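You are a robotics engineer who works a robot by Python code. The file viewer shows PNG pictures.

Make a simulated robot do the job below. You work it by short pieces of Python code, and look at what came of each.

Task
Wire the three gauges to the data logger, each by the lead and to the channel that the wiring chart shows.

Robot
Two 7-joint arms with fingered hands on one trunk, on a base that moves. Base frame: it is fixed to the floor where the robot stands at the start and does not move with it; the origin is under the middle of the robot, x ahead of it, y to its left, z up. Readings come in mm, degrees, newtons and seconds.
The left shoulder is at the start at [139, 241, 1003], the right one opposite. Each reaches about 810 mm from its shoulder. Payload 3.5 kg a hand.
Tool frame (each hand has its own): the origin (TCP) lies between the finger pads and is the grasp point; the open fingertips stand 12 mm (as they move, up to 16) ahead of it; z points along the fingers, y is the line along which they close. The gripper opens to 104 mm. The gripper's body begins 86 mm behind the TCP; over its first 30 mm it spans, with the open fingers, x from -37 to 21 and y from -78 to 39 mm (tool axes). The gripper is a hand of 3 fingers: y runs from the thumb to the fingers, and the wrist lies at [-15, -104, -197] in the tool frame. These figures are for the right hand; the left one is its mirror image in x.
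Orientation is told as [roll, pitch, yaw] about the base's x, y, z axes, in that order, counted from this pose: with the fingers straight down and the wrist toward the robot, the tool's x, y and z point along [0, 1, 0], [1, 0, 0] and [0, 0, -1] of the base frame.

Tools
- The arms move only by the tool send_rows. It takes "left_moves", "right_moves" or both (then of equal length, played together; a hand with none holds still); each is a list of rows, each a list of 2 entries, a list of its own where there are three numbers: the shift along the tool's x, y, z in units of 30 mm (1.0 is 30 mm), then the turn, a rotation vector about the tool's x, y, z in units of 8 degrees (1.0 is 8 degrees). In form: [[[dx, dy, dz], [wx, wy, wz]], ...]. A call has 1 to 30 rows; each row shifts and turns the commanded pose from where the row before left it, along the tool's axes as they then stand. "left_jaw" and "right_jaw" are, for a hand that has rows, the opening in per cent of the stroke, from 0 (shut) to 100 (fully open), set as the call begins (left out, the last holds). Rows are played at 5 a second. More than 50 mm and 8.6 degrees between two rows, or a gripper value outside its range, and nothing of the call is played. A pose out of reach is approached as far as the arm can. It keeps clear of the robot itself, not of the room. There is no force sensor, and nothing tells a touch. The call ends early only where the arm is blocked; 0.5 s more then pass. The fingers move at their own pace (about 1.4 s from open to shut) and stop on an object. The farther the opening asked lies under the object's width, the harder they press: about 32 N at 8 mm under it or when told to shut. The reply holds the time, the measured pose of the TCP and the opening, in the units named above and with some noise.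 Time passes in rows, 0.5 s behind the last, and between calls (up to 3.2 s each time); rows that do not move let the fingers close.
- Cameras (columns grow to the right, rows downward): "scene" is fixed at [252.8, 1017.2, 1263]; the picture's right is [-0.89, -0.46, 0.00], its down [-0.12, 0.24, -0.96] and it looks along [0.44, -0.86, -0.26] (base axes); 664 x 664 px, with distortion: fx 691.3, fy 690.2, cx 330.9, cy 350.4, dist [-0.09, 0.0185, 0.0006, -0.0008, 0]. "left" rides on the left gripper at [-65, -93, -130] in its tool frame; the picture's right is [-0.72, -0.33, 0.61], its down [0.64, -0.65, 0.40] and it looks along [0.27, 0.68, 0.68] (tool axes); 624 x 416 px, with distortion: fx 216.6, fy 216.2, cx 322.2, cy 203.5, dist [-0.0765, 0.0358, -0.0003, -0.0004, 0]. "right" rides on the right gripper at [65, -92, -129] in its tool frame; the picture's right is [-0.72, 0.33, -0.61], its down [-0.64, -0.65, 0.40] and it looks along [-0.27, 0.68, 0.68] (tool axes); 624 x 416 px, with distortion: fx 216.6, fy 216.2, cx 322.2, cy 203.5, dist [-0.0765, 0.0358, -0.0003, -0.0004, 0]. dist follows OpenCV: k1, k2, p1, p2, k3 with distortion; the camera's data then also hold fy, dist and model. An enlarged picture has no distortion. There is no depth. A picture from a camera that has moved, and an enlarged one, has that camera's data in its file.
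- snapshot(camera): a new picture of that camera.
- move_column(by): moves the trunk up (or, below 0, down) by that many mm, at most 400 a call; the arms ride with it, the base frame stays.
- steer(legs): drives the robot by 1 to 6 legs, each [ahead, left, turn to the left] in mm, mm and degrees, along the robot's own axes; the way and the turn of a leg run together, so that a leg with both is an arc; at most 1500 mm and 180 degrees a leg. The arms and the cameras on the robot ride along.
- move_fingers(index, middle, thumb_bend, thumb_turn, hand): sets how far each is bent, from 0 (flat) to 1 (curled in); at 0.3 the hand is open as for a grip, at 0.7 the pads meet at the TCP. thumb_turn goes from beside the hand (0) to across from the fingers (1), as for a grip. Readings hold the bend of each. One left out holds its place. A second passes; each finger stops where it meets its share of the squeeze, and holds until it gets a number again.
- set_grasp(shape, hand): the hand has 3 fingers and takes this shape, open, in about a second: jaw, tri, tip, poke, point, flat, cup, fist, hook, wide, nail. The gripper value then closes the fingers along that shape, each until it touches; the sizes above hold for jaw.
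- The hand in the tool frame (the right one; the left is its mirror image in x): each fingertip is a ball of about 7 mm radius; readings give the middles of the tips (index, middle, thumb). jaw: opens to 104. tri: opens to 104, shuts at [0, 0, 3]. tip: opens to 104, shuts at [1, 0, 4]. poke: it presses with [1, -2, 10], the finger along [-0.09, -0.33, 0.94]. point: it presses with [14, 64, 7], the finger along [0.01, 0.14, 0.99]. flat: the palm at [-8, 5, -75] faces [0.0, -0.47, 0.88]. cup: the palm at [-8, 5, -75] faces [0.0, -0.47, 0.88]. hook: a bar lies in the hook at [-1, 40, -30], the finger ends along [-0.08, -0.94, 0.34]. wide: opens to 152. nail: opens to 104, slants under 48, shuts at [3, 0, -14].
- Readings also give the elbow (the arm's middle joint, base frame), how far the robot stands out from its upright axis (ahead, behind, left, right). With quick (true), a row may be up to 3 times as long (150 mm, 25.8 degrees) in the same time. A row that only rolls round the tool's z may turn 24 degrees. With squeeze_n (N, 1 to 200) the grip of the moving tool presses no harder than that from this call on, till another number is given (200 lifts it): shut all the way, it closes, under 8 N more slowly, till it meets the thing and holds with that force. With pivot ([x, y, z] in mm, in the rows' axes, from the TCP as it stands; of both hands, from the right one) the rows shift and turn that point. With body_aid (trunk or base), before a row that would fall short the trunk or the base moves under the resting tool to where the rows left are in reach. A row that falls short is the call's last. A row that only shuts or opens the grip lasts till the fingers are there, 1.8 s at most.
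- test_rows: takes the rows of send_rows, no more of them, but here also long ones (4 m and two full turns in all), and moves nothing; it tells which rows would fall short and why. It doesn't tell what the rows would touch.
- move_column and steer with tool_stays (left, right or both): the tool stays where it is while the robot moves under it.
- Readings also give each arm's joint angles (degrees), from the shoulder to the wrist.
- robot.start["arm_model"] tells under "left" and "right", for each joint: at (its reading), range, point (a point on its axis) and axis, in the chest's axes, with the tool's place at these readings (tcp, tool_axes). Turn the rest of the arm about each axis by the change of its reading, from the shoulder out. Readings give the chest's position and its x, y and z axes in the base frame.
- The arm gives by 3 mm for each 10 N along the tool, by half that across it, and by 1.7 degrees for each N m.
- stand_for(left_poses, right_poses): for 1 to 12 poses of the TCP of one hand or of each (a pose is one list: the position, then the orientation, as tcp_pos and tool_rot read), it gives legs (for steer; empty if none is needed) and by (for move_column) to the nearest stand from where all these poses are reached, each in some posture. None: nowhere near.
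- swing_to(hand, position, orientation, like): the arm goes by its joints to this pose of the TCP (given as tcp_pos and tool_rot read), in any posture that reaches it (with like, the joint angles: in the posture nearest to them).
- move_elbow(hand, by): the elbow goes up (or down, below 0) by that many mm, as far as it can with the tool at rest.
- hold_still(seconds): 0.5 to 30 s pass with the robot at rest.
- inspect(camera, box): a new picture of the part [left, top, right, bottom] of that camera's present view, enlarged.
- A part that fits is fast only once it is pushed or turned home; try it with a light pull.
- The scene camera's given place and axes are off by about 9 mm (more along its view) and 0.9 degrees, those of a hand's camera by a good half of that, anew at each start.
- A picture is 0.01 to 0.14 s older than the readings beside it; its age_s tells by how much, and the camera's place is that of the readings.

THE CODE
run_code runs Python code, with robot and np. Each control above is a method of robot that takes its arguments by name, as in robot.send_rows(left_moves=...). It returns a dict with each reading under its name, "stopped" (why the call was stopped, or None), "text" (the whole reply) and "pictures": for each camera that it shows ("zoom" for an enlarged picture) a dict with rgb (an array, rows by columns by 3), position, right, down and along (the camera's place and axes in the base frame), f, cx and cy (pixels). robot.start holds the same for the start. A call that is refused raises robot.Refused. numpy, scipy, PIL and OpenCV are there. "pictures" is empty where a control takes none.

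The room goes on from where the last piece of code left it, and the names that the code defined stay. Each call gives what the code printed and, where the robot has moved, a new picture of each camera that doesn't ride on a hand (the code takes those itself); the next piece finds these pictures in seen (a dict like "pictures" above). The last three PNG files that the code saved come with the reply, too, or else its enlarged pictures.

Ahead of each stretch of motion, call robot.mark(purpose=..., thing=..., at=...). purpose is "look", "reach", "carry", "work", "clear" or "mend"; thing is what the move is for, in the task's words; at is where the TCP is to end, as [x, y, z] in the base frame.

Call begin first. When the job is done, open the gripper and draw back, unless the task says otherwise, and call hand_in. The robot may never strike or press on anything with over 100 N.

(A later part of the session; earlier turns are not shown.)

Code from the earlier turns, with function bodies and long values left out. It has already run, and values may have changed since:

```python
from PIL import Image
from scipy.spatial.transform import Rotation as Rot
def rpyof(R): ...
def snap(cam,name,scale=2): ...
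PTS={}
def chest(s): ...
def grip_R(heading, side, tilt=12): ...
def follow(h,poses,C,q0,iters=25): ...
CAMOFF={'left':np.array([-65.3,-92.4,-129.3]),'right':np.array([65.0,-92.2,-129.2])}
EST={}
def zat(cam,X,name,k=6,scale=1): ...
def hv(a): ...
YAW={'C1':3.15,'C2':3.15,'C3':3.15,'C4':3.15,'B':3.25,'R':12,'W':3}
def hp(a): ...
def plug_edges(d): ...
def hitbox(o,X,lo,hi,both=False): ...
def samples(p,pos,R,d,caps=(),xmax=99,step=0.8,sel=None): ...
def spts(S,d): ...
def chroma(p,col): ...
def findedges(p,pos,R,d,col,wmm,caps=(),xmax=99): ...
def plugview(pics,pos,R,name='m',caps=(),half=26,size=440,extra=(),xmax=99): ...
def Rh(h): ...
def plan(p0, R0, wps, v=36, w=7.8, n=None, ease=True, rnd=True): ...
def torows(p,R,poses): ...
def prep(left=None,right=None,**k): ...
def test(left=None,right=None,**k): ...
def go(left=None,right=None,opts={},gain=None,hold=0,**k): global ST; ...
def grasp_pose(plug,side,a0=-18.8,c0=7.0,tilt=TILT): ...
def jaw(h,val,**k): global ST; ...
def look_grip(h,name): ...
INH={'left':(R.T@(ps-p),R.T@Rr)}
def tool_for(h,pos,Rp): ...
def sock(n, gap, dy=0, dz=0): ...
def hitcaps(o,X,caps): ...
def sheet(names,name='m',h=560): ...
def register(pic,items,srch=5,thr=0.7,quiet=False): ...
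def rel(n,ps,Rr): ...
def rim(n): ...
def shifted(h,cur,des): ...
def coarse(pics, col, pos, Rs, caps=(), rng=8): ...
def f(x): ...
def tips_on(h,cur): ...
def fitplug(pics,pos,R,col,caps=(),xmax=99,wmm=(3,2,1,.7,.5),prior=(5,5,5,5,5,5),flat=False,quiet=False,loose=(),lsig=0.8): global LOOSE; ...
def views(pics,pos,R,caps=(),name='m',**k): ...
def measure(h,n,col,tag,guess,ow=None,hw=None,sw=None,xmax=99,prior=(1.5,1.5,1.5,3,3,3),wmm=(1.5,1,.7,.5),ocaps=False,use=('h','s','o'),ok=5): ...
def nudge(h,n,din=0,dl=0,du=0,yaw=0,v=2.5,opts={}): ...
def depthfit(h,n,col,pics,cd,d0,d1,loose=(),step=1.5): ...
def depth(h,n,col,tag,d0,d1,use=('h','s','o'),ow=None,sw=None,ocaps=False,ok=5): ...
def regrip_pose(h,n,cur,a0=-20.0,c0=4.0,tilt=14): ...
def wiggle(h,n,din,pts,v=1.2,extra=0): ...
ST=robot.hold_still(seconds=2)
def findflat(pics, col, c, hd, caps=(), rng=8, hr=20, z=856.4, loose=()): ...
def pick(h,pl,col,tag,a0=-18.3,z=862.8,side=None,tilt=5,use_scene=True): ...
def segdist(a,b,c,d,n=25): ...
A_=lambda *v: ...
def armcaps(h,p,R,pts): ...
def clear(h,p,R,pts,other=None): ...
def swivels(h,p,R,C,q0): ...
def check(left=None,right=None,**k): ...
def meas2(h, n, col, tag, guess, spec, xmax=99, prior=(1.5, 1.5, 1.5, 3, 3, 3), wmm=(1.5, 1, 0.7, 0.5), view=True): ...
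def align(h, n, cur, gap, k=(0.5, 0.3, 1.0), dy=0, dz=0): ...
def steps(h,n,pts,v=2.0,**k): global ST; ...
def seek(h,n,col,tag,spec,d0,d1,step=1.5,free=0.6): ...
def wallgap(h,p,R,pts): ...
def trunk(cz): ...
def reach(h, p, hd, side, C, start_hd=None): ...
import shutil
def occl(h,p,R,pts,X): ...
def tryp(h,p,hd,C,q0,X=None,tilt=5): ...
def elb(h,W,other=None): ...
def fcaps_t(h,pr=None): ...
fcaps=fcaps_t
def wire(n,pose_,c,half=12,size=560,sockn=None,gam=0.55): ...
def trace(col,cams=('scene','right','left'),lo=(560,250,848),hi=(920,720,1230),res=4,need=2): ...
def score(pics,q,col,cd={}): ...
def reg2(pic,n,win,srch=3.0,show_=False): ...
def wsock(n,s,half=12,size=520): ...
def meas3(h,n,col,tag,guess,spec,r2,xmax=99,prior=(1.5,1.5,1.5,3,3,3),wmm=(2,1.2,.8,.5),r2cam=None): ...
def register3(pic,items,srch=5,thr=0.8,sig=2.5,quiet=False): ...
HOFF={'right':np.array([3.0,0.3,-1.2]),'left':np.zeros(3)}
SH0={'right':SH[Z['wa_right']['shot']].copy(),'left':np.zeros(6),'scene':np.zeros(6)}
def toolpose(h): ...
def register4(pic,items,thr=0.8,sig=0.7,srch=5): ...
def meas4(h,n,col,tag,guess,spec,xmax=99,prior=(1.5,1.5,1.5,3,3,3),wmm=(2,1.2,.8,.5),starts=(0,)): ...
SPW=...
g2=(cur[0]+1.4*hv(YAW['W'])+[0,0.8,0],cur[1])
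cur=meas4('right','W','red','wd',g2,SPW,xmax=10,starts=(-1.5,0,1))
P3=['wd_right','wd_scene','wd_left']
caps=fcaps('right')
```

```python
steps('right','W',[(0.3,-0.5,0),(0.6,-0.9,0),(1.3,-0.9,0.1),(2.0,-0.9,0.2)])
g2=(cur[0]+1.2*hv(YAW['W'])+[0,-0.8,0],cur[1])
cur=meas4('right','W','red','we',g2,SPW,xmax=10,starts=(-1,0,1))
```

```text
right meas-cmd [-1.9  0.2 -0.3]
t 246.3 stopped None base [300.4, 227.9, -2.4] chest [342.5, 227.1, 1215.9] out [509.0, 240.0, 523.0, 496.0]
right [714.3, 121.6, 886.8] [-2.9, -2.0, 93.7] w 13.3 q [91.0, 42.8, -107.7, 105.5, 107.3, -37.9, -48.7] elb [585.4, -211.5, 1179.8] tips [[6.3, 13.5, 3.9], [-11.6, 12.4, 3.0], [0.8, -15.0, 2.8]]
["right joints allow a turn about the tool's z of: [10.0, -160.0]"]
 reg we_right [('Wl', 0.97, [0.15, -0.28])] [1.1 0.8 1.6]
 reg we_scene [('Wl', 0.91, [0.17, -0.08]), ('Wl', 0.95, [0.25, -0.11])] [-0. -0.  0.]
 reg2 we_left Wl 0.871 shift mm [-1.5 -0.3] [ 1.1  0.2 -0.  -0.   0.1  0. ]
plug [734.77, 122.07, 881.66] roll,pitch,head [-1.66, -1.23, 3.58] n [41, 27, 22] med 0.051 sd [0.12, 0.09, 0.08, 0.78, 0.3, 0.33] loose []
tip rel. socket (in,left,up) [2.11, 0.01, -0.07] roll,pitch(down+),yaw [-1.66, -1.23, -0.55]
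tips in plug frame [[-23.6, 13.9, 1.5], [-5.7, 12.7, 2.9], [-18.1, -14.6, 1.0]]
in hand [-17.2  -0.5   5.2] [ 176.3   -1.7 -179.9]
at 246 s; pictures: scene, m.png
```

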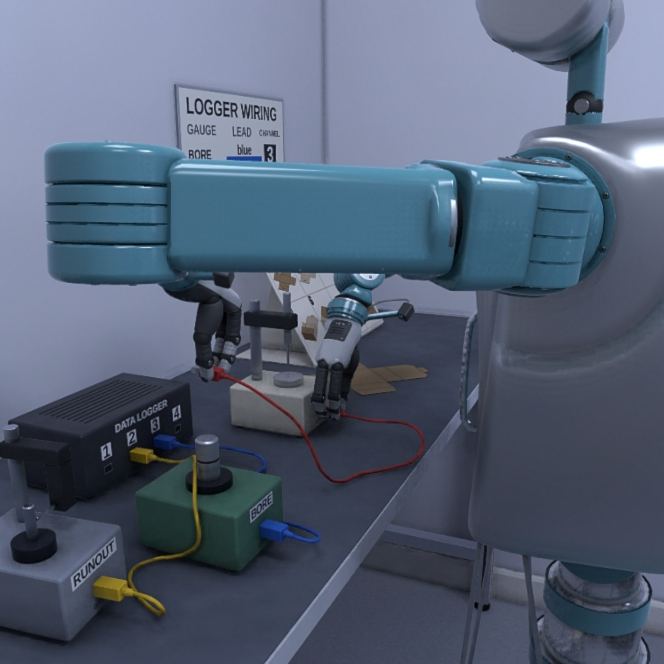

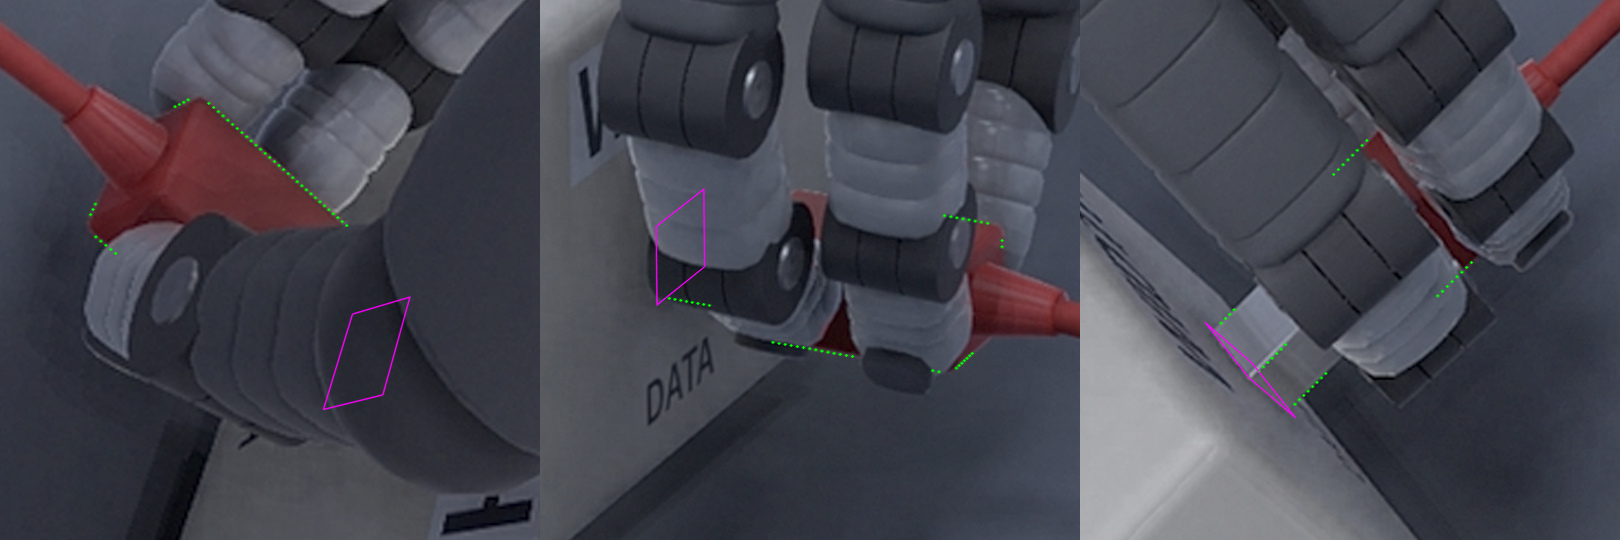

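```python
steps('right','W',[(0,-0.2,0)]*4,right_jaw=7.5)
steps('right','W',[(1.5,-0.5,0),(3.2,-1.1,0),(4.8,-1.7,0),(6.2,-2.2,0)])
SPW[1]=('scene',6,(10,0,5),[('Wl',((-14,4),(-20,-9)))])
cur=meas4('right','W','red','wf',sock('W',-5.5),SPW,xmax=6,starts=(-1.5,0,1.5))
```

```text
right meas-cmd [ 0.  -0.2 -0.4]
t 247.6 stopped None base [300.4, 227.9, -2.4] chest [342.5, 227.3, 1215.9] out [509.0, 240.0, 523.0, 496.0]
right [716.2, 121.0, 886.7] [-2.9, -2.0, 93.7] w 10.1 q [90.9, 42.9, -107.6, 105.5, 107.4, -38.0, -49.0] elb [584.1, -209.0, 1179.1] tips [[6.0, 12.2, 4.0], [-10.9, 11.1, 3.9], [0.7, -14.1, 3.5]]
["right joints allow a turn about the tool's z of: [10.0, -160.0]"]
right meas-cmd [-1.9  0.5  1. ]
t 248.6 stopped None base [300.4, 227.9, -2.4] chest [342.2, 227.4, 1215.9] out [508.0, 240.0, 523.0, 494.0]
right [720.6, 120.0, 888.1] [-2.7, -2.0, 93.8] w 10.0 q [90.5, 42.5, -106.9, 104.0, 108.5, -38.8, -50.4] elb [583.7, -205.4, 1176.1] tips [[6.0, 12.2, 4.0], [-10.5, 13.6, 3.4], [0.7, -14.1, 3.5]]
["right joints allow a turn about the tool's z of: [10.0, -160.0]"]
 reg wf_right [('Wl', 0.62, [0.08, -0.69])] [0.9 0.9 1.6]
 reg wf_scene [('Wl', 0.87, [0.23, -0.18])] [-0. -0.  0.]
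 reg2 wf_left Wl 0.819 shift mm [-1.4 -0.3] [ 1.1  0.2 -0.  -0.   0.1  0. ]
plug [739.13, 122.29, 881.9] roll,pitch,head [-0.46, -0.9, 4.86] n [41, 21, 4] med 0.033 sd [0.22, 0.44, 0.29, 1.29, 0.48, 0.54] loose [0.42, -0.26, -0.56]
tip rel. socket (in,left,up) [6.48, 0.2, 0.09] roll,pitch(down+),yaw [-0.46, -0.9, 0.73]
tips in plug frame [[-21.7, 11.6, 1.0], [-5.2, 12.6, 2.2], [-16.9, -14.8, 0.6]]
in hand [-15.9   1.    5.2] [177.6  -1.8 178.9]
at 249 s; pictures: scene, m.png
```

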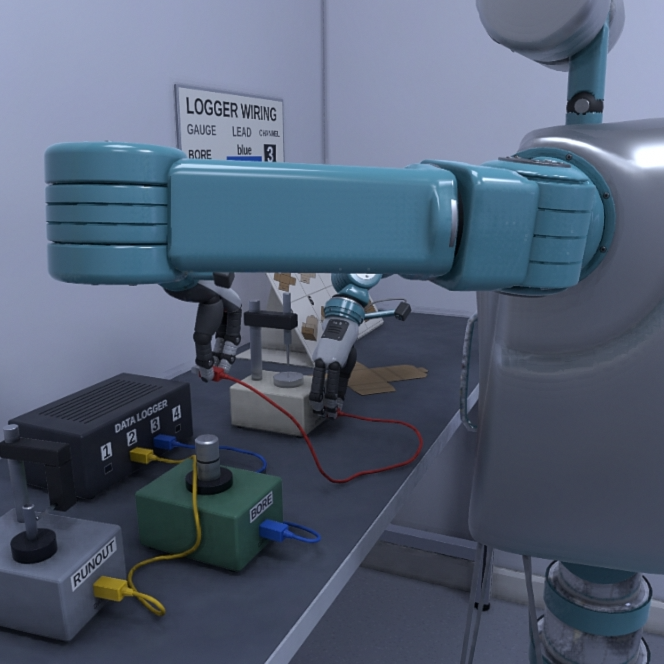

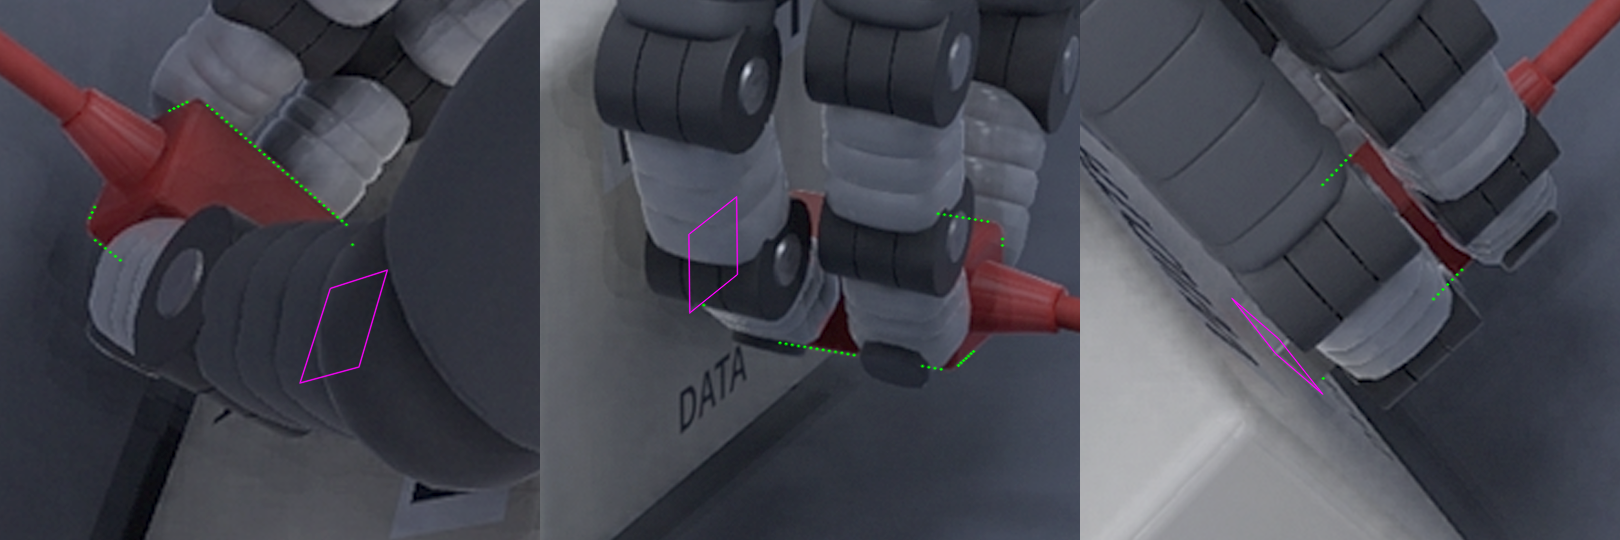

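```python
steps('right','W',[(-2.0,1.2,0)])
c_=(sock('W',-6.5,0,0)[0],Rh(YAW['W']))
gp,gR=regrip_pose('right','W',c_,a0=-22.3,c0=3.6,tilt=13); gp=gp-HOFF['right']; print(gp,np.round(gp-EST['right'][0],1))
p,R=EST['right']
r=go(right=[(p+(gp-p)*0.02,R,0.07),(gp,gR)],v=3.5,w=4,opts=dict(right_jaw=23),ease=False,rnd=False)
cur=meas4('right','W','red','wg',c_,SPW,xmax=6,starts=(-1.5,0,1.5))
```

```text
right meas-cmd [ 0.  -0.5  0.8]
t 249.2 stopped None base [300.5, 227.9, -2.4] chest [342.4, 227.3, 1215.9] out [508.0, 240.0, 523.0, 494.0]
right [720.5, 120.0, 887.9] [-3.0, -2.0, 93.7] w 9.7 q [90.5, 42.5, -106.9, 104.2, 108.2, -38.6, -50.1] elb [583.7, -205.4, 1176.1] tips [[6.0, 12.2, 4.0], [-10.5, 13.6, 3.4], [0.7, -14.1, 3.5]]
["right joints allow a turn about the tool's z of: [10.0, -160.0]"]
[714.9 120.6 886.6] [-5.5  0.1 -0.5]
right meas-cmd [-0.4 -1.  -0.5] [ 0.  -0.3  0. ]
t 251.5 stopped None base [300.4, 227.9, -2.4] chest [343.6, 226.4, 1212.9] out [509.0, 240.0, 523.0, 505.0]
right [714.5, 119.6, 886.1] [-13.3, 0.0, 94.1] w 22.1 q [95.4, 44.7, -114.3, 114.5, 86.9, -29.1, -34.7] elb [577.3, -217.5, 1192.4] tips [[5.8, 20.0, 5.1], [-10.8, 19.9, 4.1], [-0.1, -19.7, 3.0]]
["right joints allow a turn about the tool's z of: [0.0, -210.0]"]
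 reg wg_right [('Wl', 0.89, [-1.21, 0.51])] [0.2 1.8 1.3]
 reg wg_scene [('Wl', 0.95, [0.2, -0.1])] [-0. -0.  0.]
 reg2 wg_left Wl 0.879 shift mm [-1.4 -0.3] [ 1.1  0.2 -0.  -0.   0.1  0. ]
plug [739.54, 122.13, 881.68] roll,pitch,head [-1.54, -2.54, 5.4] n [46, 5, 56] med 0.03 sd [0.05, 0.08, 0.07, 0.68, 0.36, 0.29] loose []
tip rel. socket (in,left,up) [6.87, 0.14, 0.24] roll,pitch(down+),yaw [-1.54, -2.54, 1.26]
tips in plug frame [[-27.0, 20.3, -0.6], [-10.9, 19.8, 3.4], [-22.5, -19.5, 1.5]]
in hand [-21.4   0.3   9.1] [178.8 -10.8 178.7]
at 251 s; pictures: scene, m.png
```

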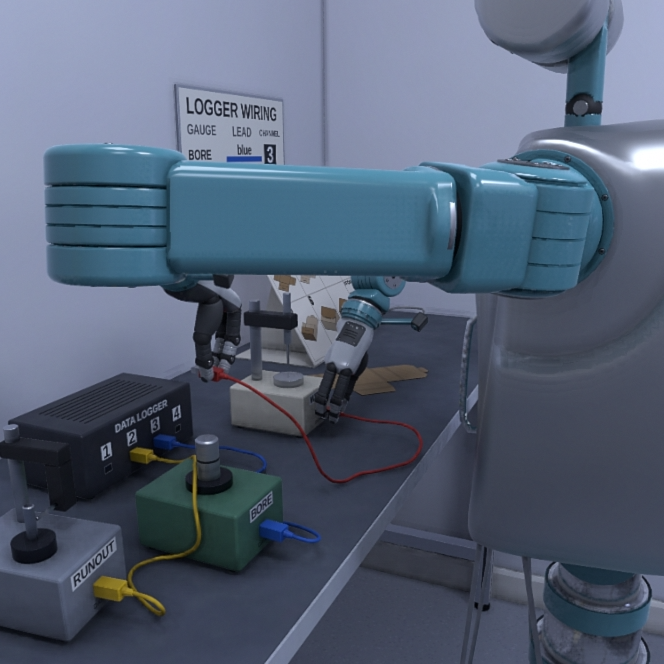

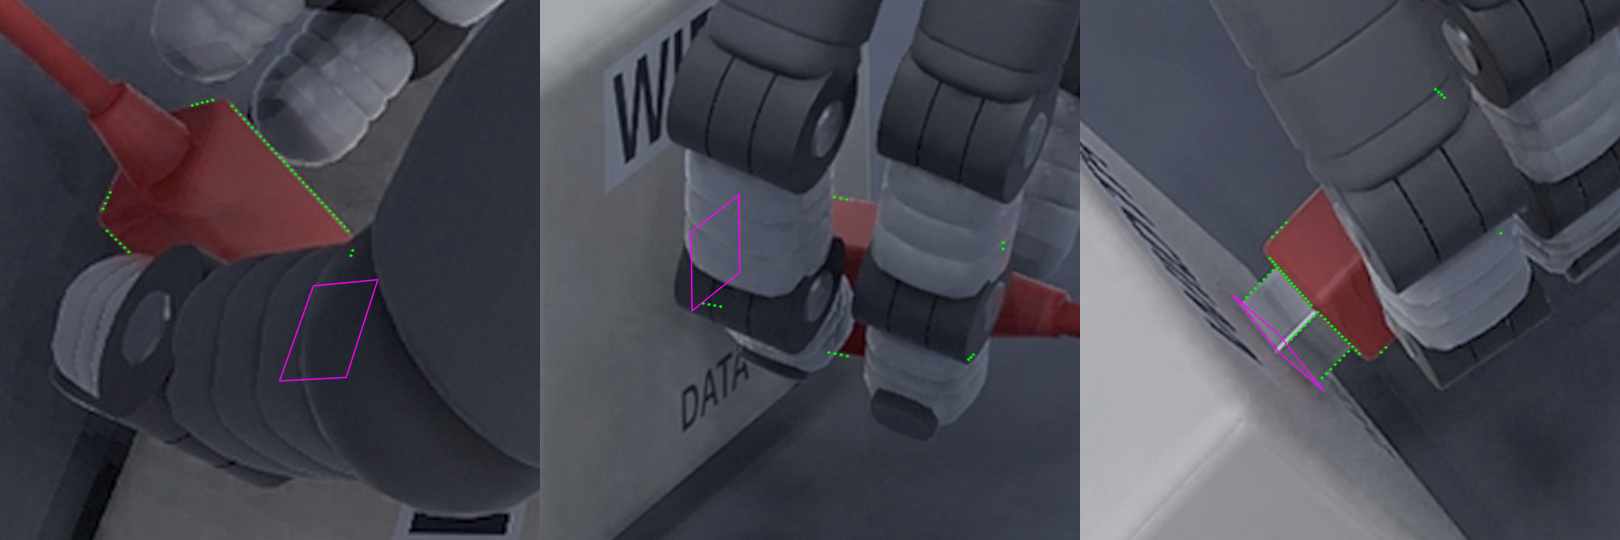

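```python
steps('right','W',[(0.3,0.3,-0.5)]*4,right_jaw=7)
steps('right','W',[(2.0,-0.4,0),(4.2,-1.1,0),(6.4,-1.8,0),(8.6,-2.4,0),(10.6,-2.6,0),(12.2,-1.8,0)])
cur=meas4('right','W','red','wh',sock('W',-11),SPW,xmax=2,starts=(-2.5,-1.2,0,1,2))
```

```text
right meas-cmd [-1.  -1.2 -0.4]
t 253.4 stopped None base [300.4, 227.9, -2.4] chest [343.5, 226.4, 1212.9] out [509.0, 240.0, 523.0, 504.0]
right [714.2, 119.8, 885.7] [-13.1, 0.0, 94.1] w 11.6 q [95.3, 44.7, -114.2, 114.4, 87.1, -29.2, -34.9] elb [577.3, -217.5, 1192.4] tips [[5.8, 11.6, 3.6], [-10.7, 12.3, 3.0], [-0.4, -12.9, 2.4]]
["right joints allow a turn about the tool's z of: [0.0, -210.0]"]
right meas-cmd [-5.3  0.7  0.5]
t 255.1 stopped None base [300.5, 227.9, -2.4] chest [342.4, 226.6, 1213.6] out [508.0, 240.0, 523.0, 501.0]
right [722.2, 120.8, 886.6] [-12.6, 0.0, 94.3] w 11.6 q [94.8, 43.8, -113.2, 111.9, 90.9, -30.0, -38.6] elb [582.7, -215.1, 1189.8] tips [[5.0, 11.8, 4.6], [-10.7, 12.3, 3.0], [2.0, -12.2, 3.2]]
["right joints allow a turn about the tool's z of: [0.0, -180.0]"]
 reg wh_right [('Wl', 0.96, [-0.41, 0.44])] [0.5 1.2 1.5]
 reg wh_scene [('Wl', 0.91, [0.25, -0.13])] [-0. -0.  0.]
 reg2 wh_left Wl 0.781 shift mm [0.8 0.4] [-0.6 -0.3 -0.   0.  -0.  -0. ]
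plug [744.99, 122.41, 882.07] roll,pitch,head [-0.46, -2.29, 3.14] n [30, 6, 35] med 0.047 sd [0.06, 0.17, 0.15, 1.32, 0.58, 0.51] loose []
tip rel. socket (in,left,up) [12.32, -0.49, 0.58] roll,pitch(down+),yaw [-0.46, -2.29, -0.99]
tips in plug frame [[-23.5, 10.7, -1.3], [-8.4, 11.5, 3.1], [-20.3, -13.2, 0.4]]
in hand [-18.2   0.6   7.4] [ 179.3  -10.3 -178.8]
at 255 s; pictures: scene, m.png
```

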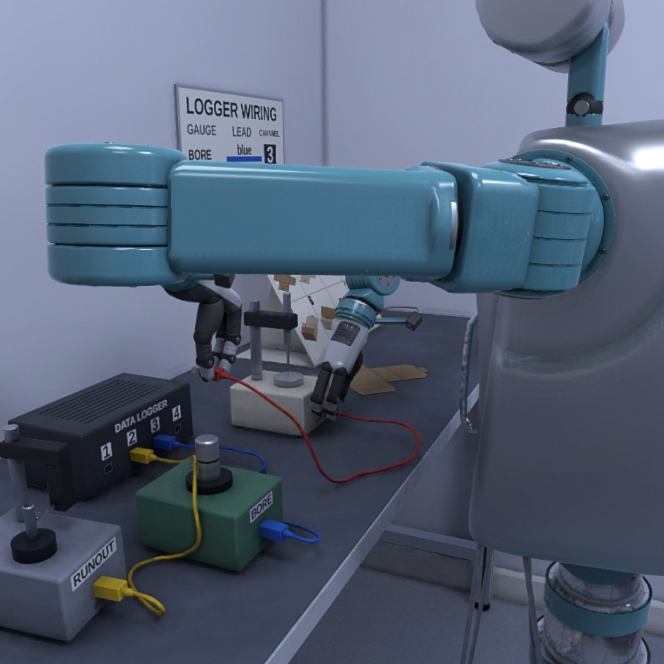

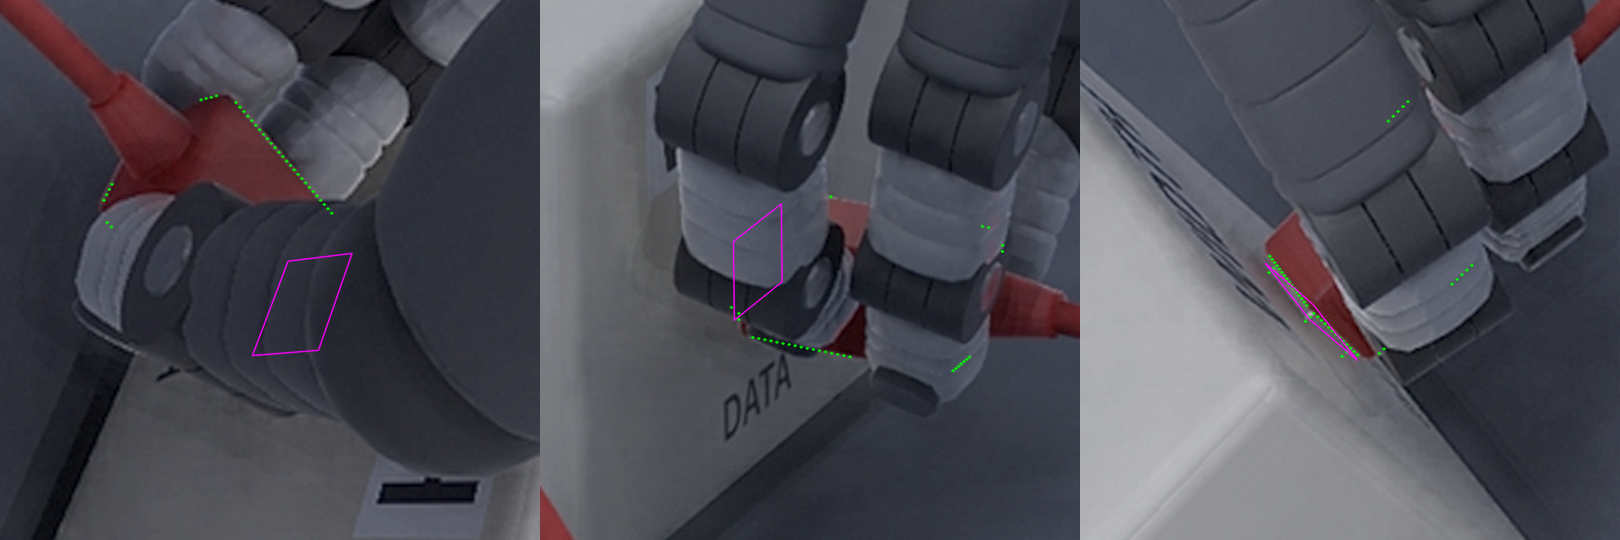

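```python
steps('right','W',[(0.6,-0.7,0.6),(1.3,0,1.0),(1.6,-0.3,0.8)])
cur=meas4('right','W','red','wi',sock('W',-12.8),SPW,xmax=0.5,starts=(-1,0,0.6))
shutil.copy('m.png','m0.png')
if rel('W',*cur)[0][0]>12.6:
    steps('right','W',[(-2.8,0.6,-0.3),(-5.6,1.3,-0.6),(-8.0,1.9,-0.8)])
    cur=meas4('right','W','red','wj',sock('W',-12.8),SPW,xmax=0.5,starts=(-1,0,0.6))
shutil.copy('m.png','m1.png'); look_grip('left','gl')
```

```text
right meas-cmd [-5.5  0.3 -2. ]
t 256.2 stopped None base [300.4, 227.9, -2.4] chest [341.9, 226.6, 1213.7] out [507.0, 240.0, 523.0, 501.0]
right [723.6, 120.2, 884.9] [-12.6, 0.0, 94.2] w 12.2 q [94.8, 43.8, -113.0, 111.7, 91.3, -30.1, -39.0] elb [582.7, -215.1, 1189.8] tips [[5.0, 11.8, 4.6], [-10.5, 13.1, 3.5], [1.6, -12.6, 2.2]]
["right joints allow a turn about the tool's z of: [0.0, -180.0]"]
 reg wi_right [('Wl', 0.71, [-1.0, 0.3])] [0.9 0.9 1.6]
 reg wi_scene [('Wl', 0.9, [0.16, -0.08])] [-0. -0.  0.]
 reg2 wi_left Wl 0.789 shift mm [0.8 0.4] [-0.6 -0.3 -0.   0.  -0.  -0. ]
plug [745.65, 123.52, 882.22] roll,pitch,head [0.25, -0.19, 5.85] n [34, 4, 0] med 0.032 sd [0.82, 0.73, 0.37, 1.76, 1.07, 1.08] loose [0.01, 0.02, 0.07]
tip rel. socket (in,left,up) [13.07, 1.19, 0.25] roll,pitch(down+),yaw [0.25, -0.19, 1.71]
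tips in plug frame [[-22.3, 10.3, -2.6], [-7.4, 11.1, 1.8], [-20.2, -14.2, 0.5]]
in hand [-17.6   2.2   6.9] [-179.4  -12.4  178.3]
tip rel. socket (in,left,up) [13.07, 1.19, 0.25] roll,pitch(down+),yaw [0.25, -0.19, 1.71]
right meas-cmd [ 0.5 -2.  -0.7]
t 257.1 stopped None base [300.6, 227.9, -2.4] chest [344.0, 226.9, 1214.1] out [509.0, 240.0, 523.0, 502.0]
right [721.5, 119.2, 885.4] [-13.3, 0.0, 93.9] w 12.1 q [94.9, 44.2, -113.4, 113.0, 88.5, -29.5, -36.5] elb [580.5, -215.6, 1189.2] tips [[6.0, 11.7, 4.2], [-10.8, 12.9, 2.7], [-0.5, -12.8, 2.5]]
["right joints allow a turn about the tool's z of: [0.0, -200.0]"]
 reg wj_right [('Wl', 0.81, [-1.14, 0.23])] [0.4 1.8 1.3]
 reg wj_scene [('Wl', 0.93, [0.16, -0.07])] [-0. -0. -0.]
 reg2 wj_left Wl 0.797 shift mm [-0.8  1.1] [ 0.6 -0.8 -0.3  0.   0.   0. ]
plug [745.69, 122.49, 882.03] roll,pitch,head [-1.97, -0.83, 5.28] n [32, 12, 36] med 0.041 sd [0.05, 0.14, 0.13, 1.1, 0.48, 0.44] loose []
tip rel. socket (in,left,up) [13.03, 0.02, 0.2] roll,pitch(down+),yaw [-1.97, -0.83, 1.15]
tips in plug frame [[-27.2, 11.8, -1.6], [-11.1, 12.4, 3.5], [-21.8, -13.0, 0.6]]
in hand [-21.3   0.7   8.2] [178.4 -12.5 178.6]
at 257 s; pictures: scene, m0.png, m1.png, m.png
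```

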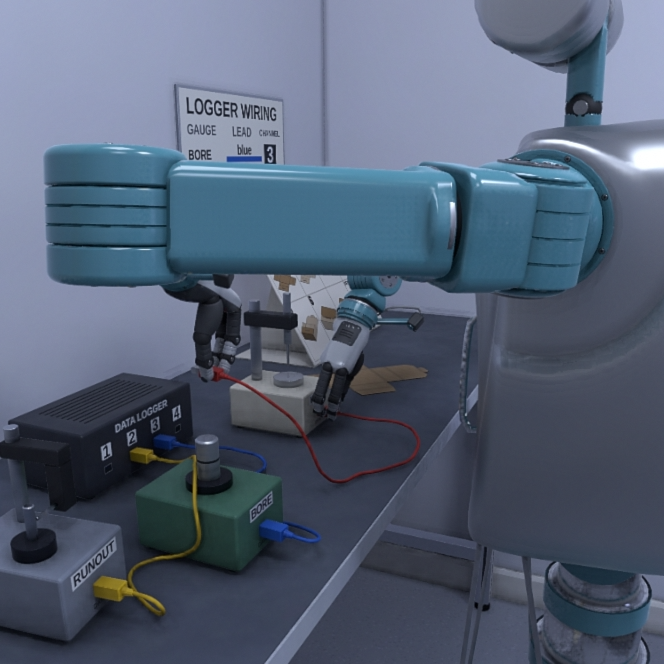

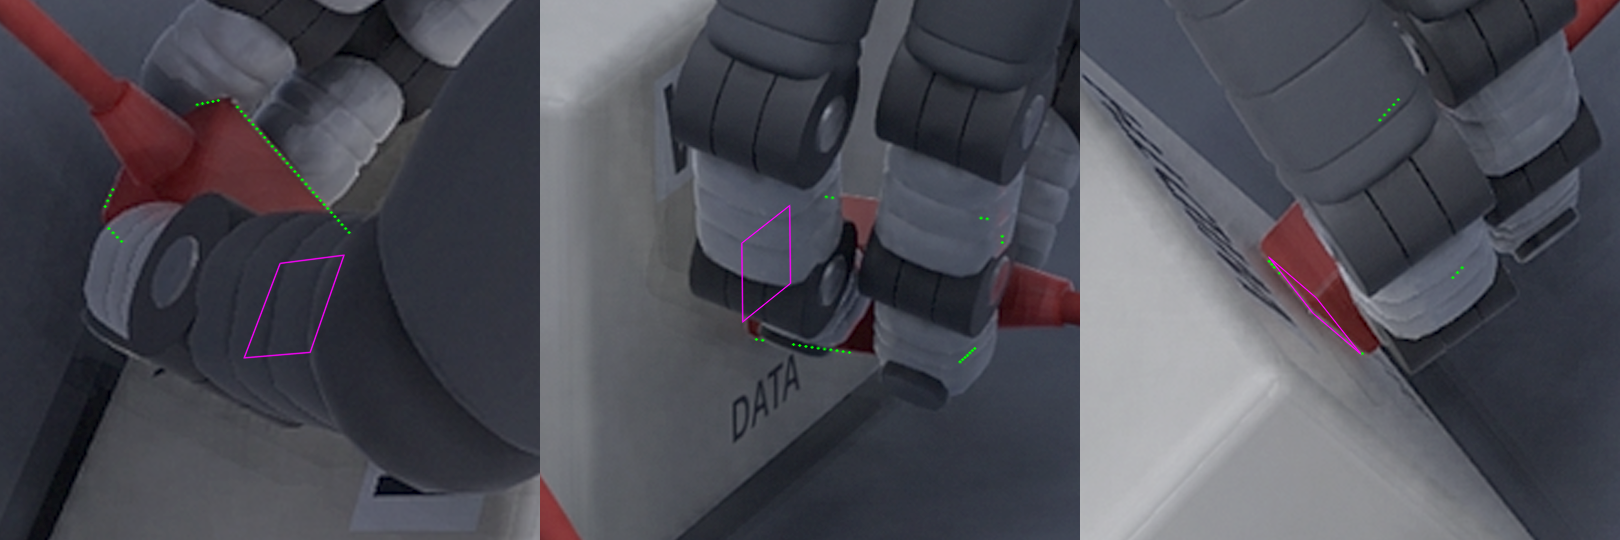

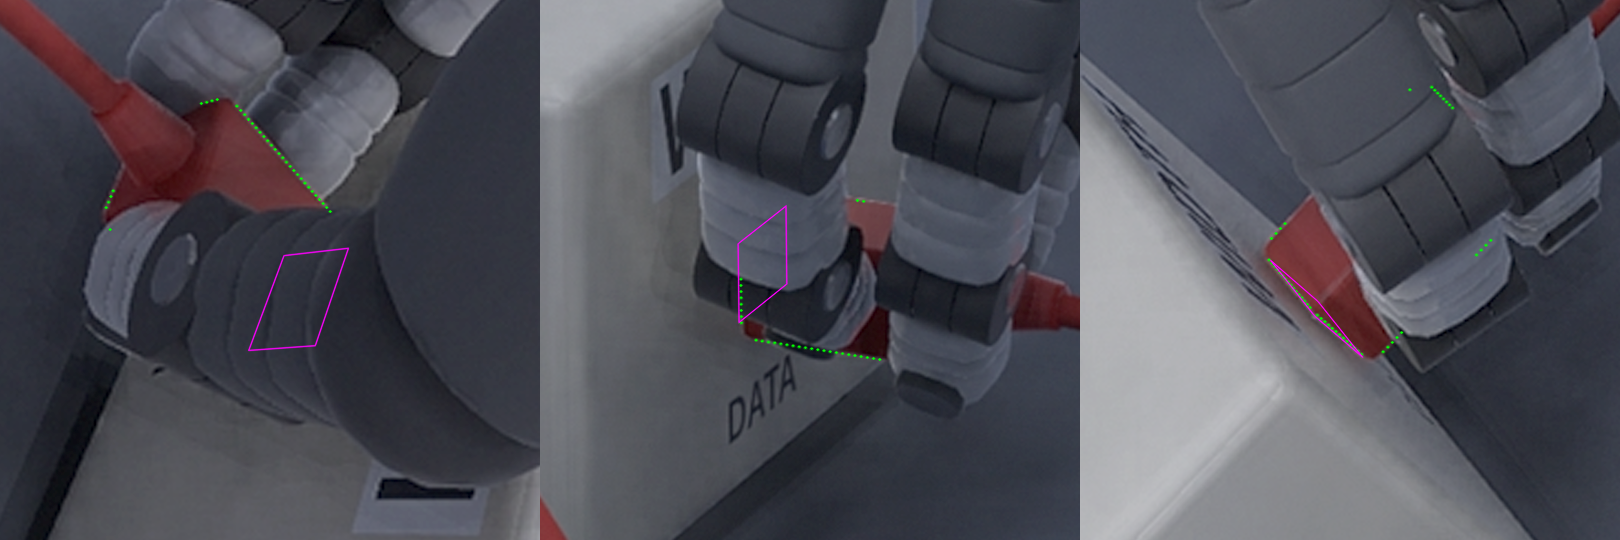

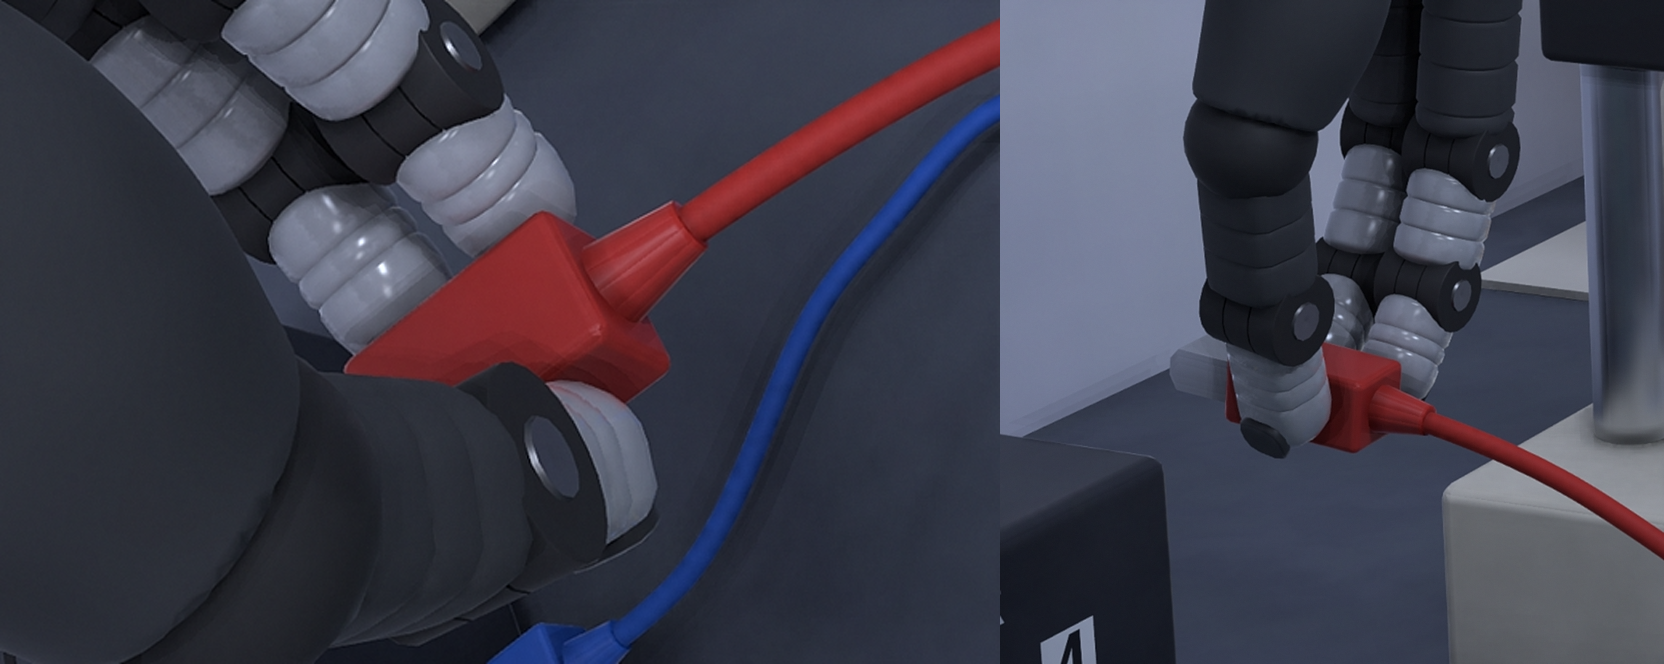

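```python
p,R=toolpose('left'); g=(p+R@INH['left'][0],R@INH['left'][1])
c_=fitplug(['gl_h','gl_s'],*g,'red',caps=fcaps('left'),wmm=(2,1.2,.8,.5),prior=(1.5,1.5,1.5,4,6,4),loose=['gl_h'],lsig=1.5); tips_on('left',c_)
INH['left']=(np.array([17.3,-0.6,6.3]),Rot.from_euler('xyz',[-179,-2.0,-0.9],degrees=True).as_matrix())
tp,tR=tool_for('left',*sock('C1',9)); print(tp,rpyof(tR))
p,R=EST['right']
WLl=[(np.array([825,400,985.]),grip_R(22,-1,4)),(tp+[-6,-2,40],grip_R(10,-1,3)),(tp,tR,12)]
WRr=[(p+[-0.2,0,0],R,0.07),(p+[-12,0,38],R,18),(np.array([715,195,1010.]),grip_R(4,1,6)),(np.array([810,240,1040.]),grip_R(3,1,2)),(np.array([922,235,1035.]),grip_R(3,1,0))]
print(check(left=WLl,right=WRr,v=36))
PS,_=prep(WLl,WRr,v=36)
O=follow('left',PS['left'],chest(ST),ST['left_joint angles'],10); print(occl('left',*PS['left'][-1],O[-1][3],PTS['C1']))
oc=PS['right'][-1][0]+PS['right'][-1][1]@CAMOFF['right']; print(oc, Rh(YAW['C1']).T@(oc-PTS['C1']))
for a,b in zip(PS['left'],PS['right']): print(np.round(a[0]),np.round(b[0]))
```

```text
plug [790.11, 348.38, 1004.26] roll,pitch,head [-1.09, -6.91, 5.1] n [46, 104] med 0.037 sd [0.57, 0.98, 0.38, 0.53, 0.21, 0.41] loose [-0.39, 0.35, -0.26]
tips in plug frame [[-23.6, -14.0, 2.5], [-5.7, -13.5, 3.1], [-17.5, 15.0, 3.2]]
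in hand [17.1 -1.3  6.4] [178.6   1.7   0.9]
[845.3 430.2 887.7] [  2.   -1.  -87.6]
{'left': (47, 'fore', 'Rpost', 15), 'right': (43, 'wrist', 'Wframe', 0), 'both': (113, 'palm', 'fing', 11)}
left err 0.0 marg 36 elbz 1128 j4min 74 [ 74.  45. -77.  74. 110. -63. -69.] elbow [ 597.5  652.4 1128.4]
right err 26.9 marg 5 elbz 1177 j4min 7 [ 98. -13. -76.   7. 112. -83. -77.] elbow [ 645.1   70.4 1223.1]
rows 16 right hand would fall short: row 15, 16 (row 15: the arm is stretched; short by 10.0 mm and 0.0 degrees; the last pose is in reach with the trunk moved by -150.0 mm; with body_aid the robot looks for a place from which the rows are in reach)
left 
False
(29, 'upper')
[ 861.9  139.5 1164.2] [ -39.6 -291.3  282.2]
[ 779.  352. 1006.] [721. 121. 886.]
[ 791.  364. 1001.] [721. 121. 886.]
[803. 377. 995.] [720. 121. 889.]
[813. 388. 987.] [717. 121. 898.]
[822. 399. 978.] [713. 123. 914.]
[828. 408. 965.] [711. 133. 936.]
[833. 417. 951.] [712. 153. 961.]
[836. 422. 938.] [713. 176. 988.]
[839. 426. 928.] [ 726.  196. 1008.]
[841. 429. 918.] [ 751.  212. 1021.]
[842. 429. 912.] [ 782.  227. 1031.]
[843. 429. 906.] [ 814.  236. 1037.]
[843. 430. 900.] [ 848.  238. 1038.]
[844. 430. 894.] [ 883.  237. 1037.]
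[845. 430. 890.] [ 910.  236. 1036.]
[845. 430. 888.] [ 922.  235. 1035.]
at 257 s; pictures: scene
```

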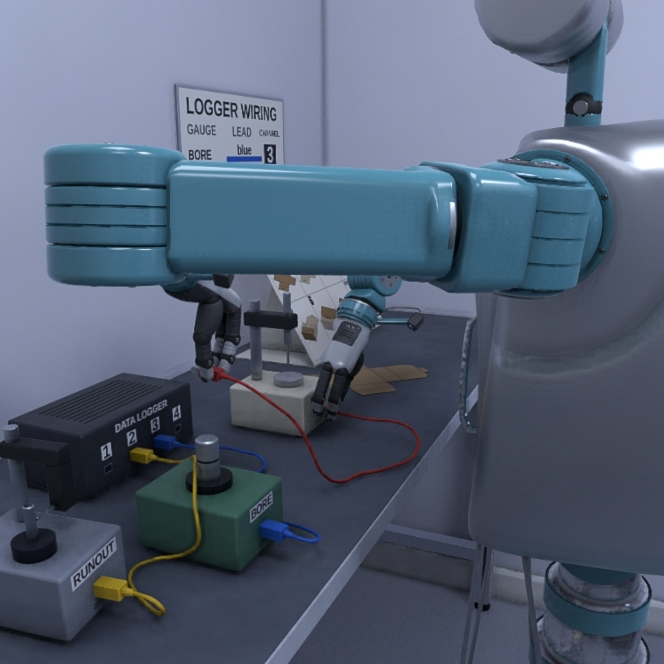

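```python
Ro=grip_R(-4,1,16); po=np.array([858,128,1140.])-Ro@CAMOFF['right']; print(po)
WRr=[(p+[-0.2,0,0],R,0.07),(p+[-12,0,38],R,18),(np.array([718,200,1010.]),grip_R(2,1,13)),(np.array([820,238,1035.]),grip_R(-2,1,15)),(po,Ro)]
ok=check(left=WLl,right=WRr,v=38); print(ok)
PS,_=prep(WLl,WRr,v=38); O=follow('right',PS['right'],chest(ST),ST['right_joint angles'],10)
print([clear('right',*PS['right'][i],O[i][3]) for i in range(len(O))])
```

```text
[ 962.3  213.1 1033.7]
{'left': (47, 'fore', 'Rpost', 16), 'right': (43, 'wrist', 'Wframe', 0), 'both': (113, 'palm', 'fing', 11)}
left err 0.0 marg 36 elbz 1127 j4min 74 [ 74.  45. -77.  74. 110. -63. -69.] elbow [ 597.1  652.2 1127.1]
right err 0.0 marg 22 elbz 1176 j4min 30 [ 95.  -1. -76.  30. 103. -64. -68.] elbow [ 656.6    6.5 1208.2]
rows 17 every row is in reach
left 
True
[(43, 'wrist', 'Wframe'), (43, 'wrist', 'Wframe'), (44, 'wrist', 'Wframe'), (47, 'wrist', 'Wframe'), (52, 'wrist', 'Wframe'), (56, 'wrist', 'Wframe'), (52, 'wrist', 'Wspindle'), (56, 'thumb', 'Wframe'), (54, 'thumb', 'Wframe'), (49, 'thumb', 'Wframe'), (49, 'thumb', 'Wframe'), (56, 'thumb', 'Wspindle'), (57, 'thumb', 'Wframe'), (54, 'thumb', 'Wframe'), (60, 'cam', 'Wspindle'), (68, 'cam', 'Wspindle'), (73, 'cam', 'Wpost')]
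at 257 s; pictures: scene
```

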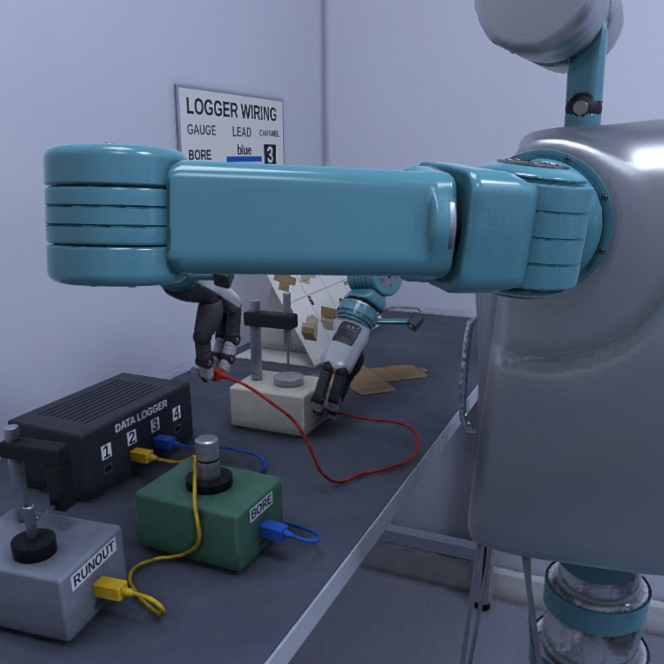

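```python
robot.mark(purpose='carry',thing='red lead: plug to channel 1',at=[845,430,888])
r=go(left=WLl,right=WRr,v=38,opts=dict(right_jaw=27))
HOFF['right']=np.zeros(3); SH0['right']=np.zeros(6)
c=snap('right','now_r',0); l=snap('left','now_l',0); sheet(['now_r','now_l'],'now',600)
p,R=toolpose('left'); g=(p+R@INH['left'][0],R@INH['left'][1]); rel('C1',*g)
zat('left',g[0]+[12,10,8],'t_l',2.6,0); zat('scene',g[0]+[10,0,5],'t_s',6,0); zat('right',g[0]+[14,-15,8],'t_r',5,0); sheet(['t_l','t_s','t_r'],'m',480)
```

```text
left meas-cmd [ 0.6  0.4 -0. ] [-0.2 -0.  -0.1]
right meas-cmd [-1.7 -0.5 -2.3] [-0.   0.2 -0.1]
t 261.0 stopped None base [300.4, 227.9, -2.4] chest [343.7, 226.9, 1213.9] out [682.0, 240.0, 502.0, 293.0]
left [845.9, 430.6, 887.7] [2.0, -1.2, -87.5] w 9.6 q [84.3, 45.9, -94.2, 74.2, 121.8, -55.8, -72.8] elb [602.0, 653.7, 1158.1] tips [[-6.8, 12.2, 4.3], [11.1, 12.0, 3.2], [-0.2, -16.7, 4.1]]
right [960.6, 212.6, 1031.4] [-15.8, 0.0, 86.1] w 30.1 q [97.9, -0.2, -87.7, 30.7, 115.1, -61.3, -69.3] elb [655.6, 1.0, 1215.9] tips [[6.6, 21.5, 2.9], [-11.3, 21.3, 3.3], [0.7, -21.7, 2.5]]
["left joints allow a turn about the tool's z of: [80.0, -30.0]", "right joints allow a turn about the tool's z of: [30.0, 0.0]"]
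tip rel. socket (in,left,up) [-8.45, 0.31, 0.16] roll,pitch(down+),yaw [-0.23, 0.02, 0.14]
at 265 s; pictures: scene, now.png, m.png
```

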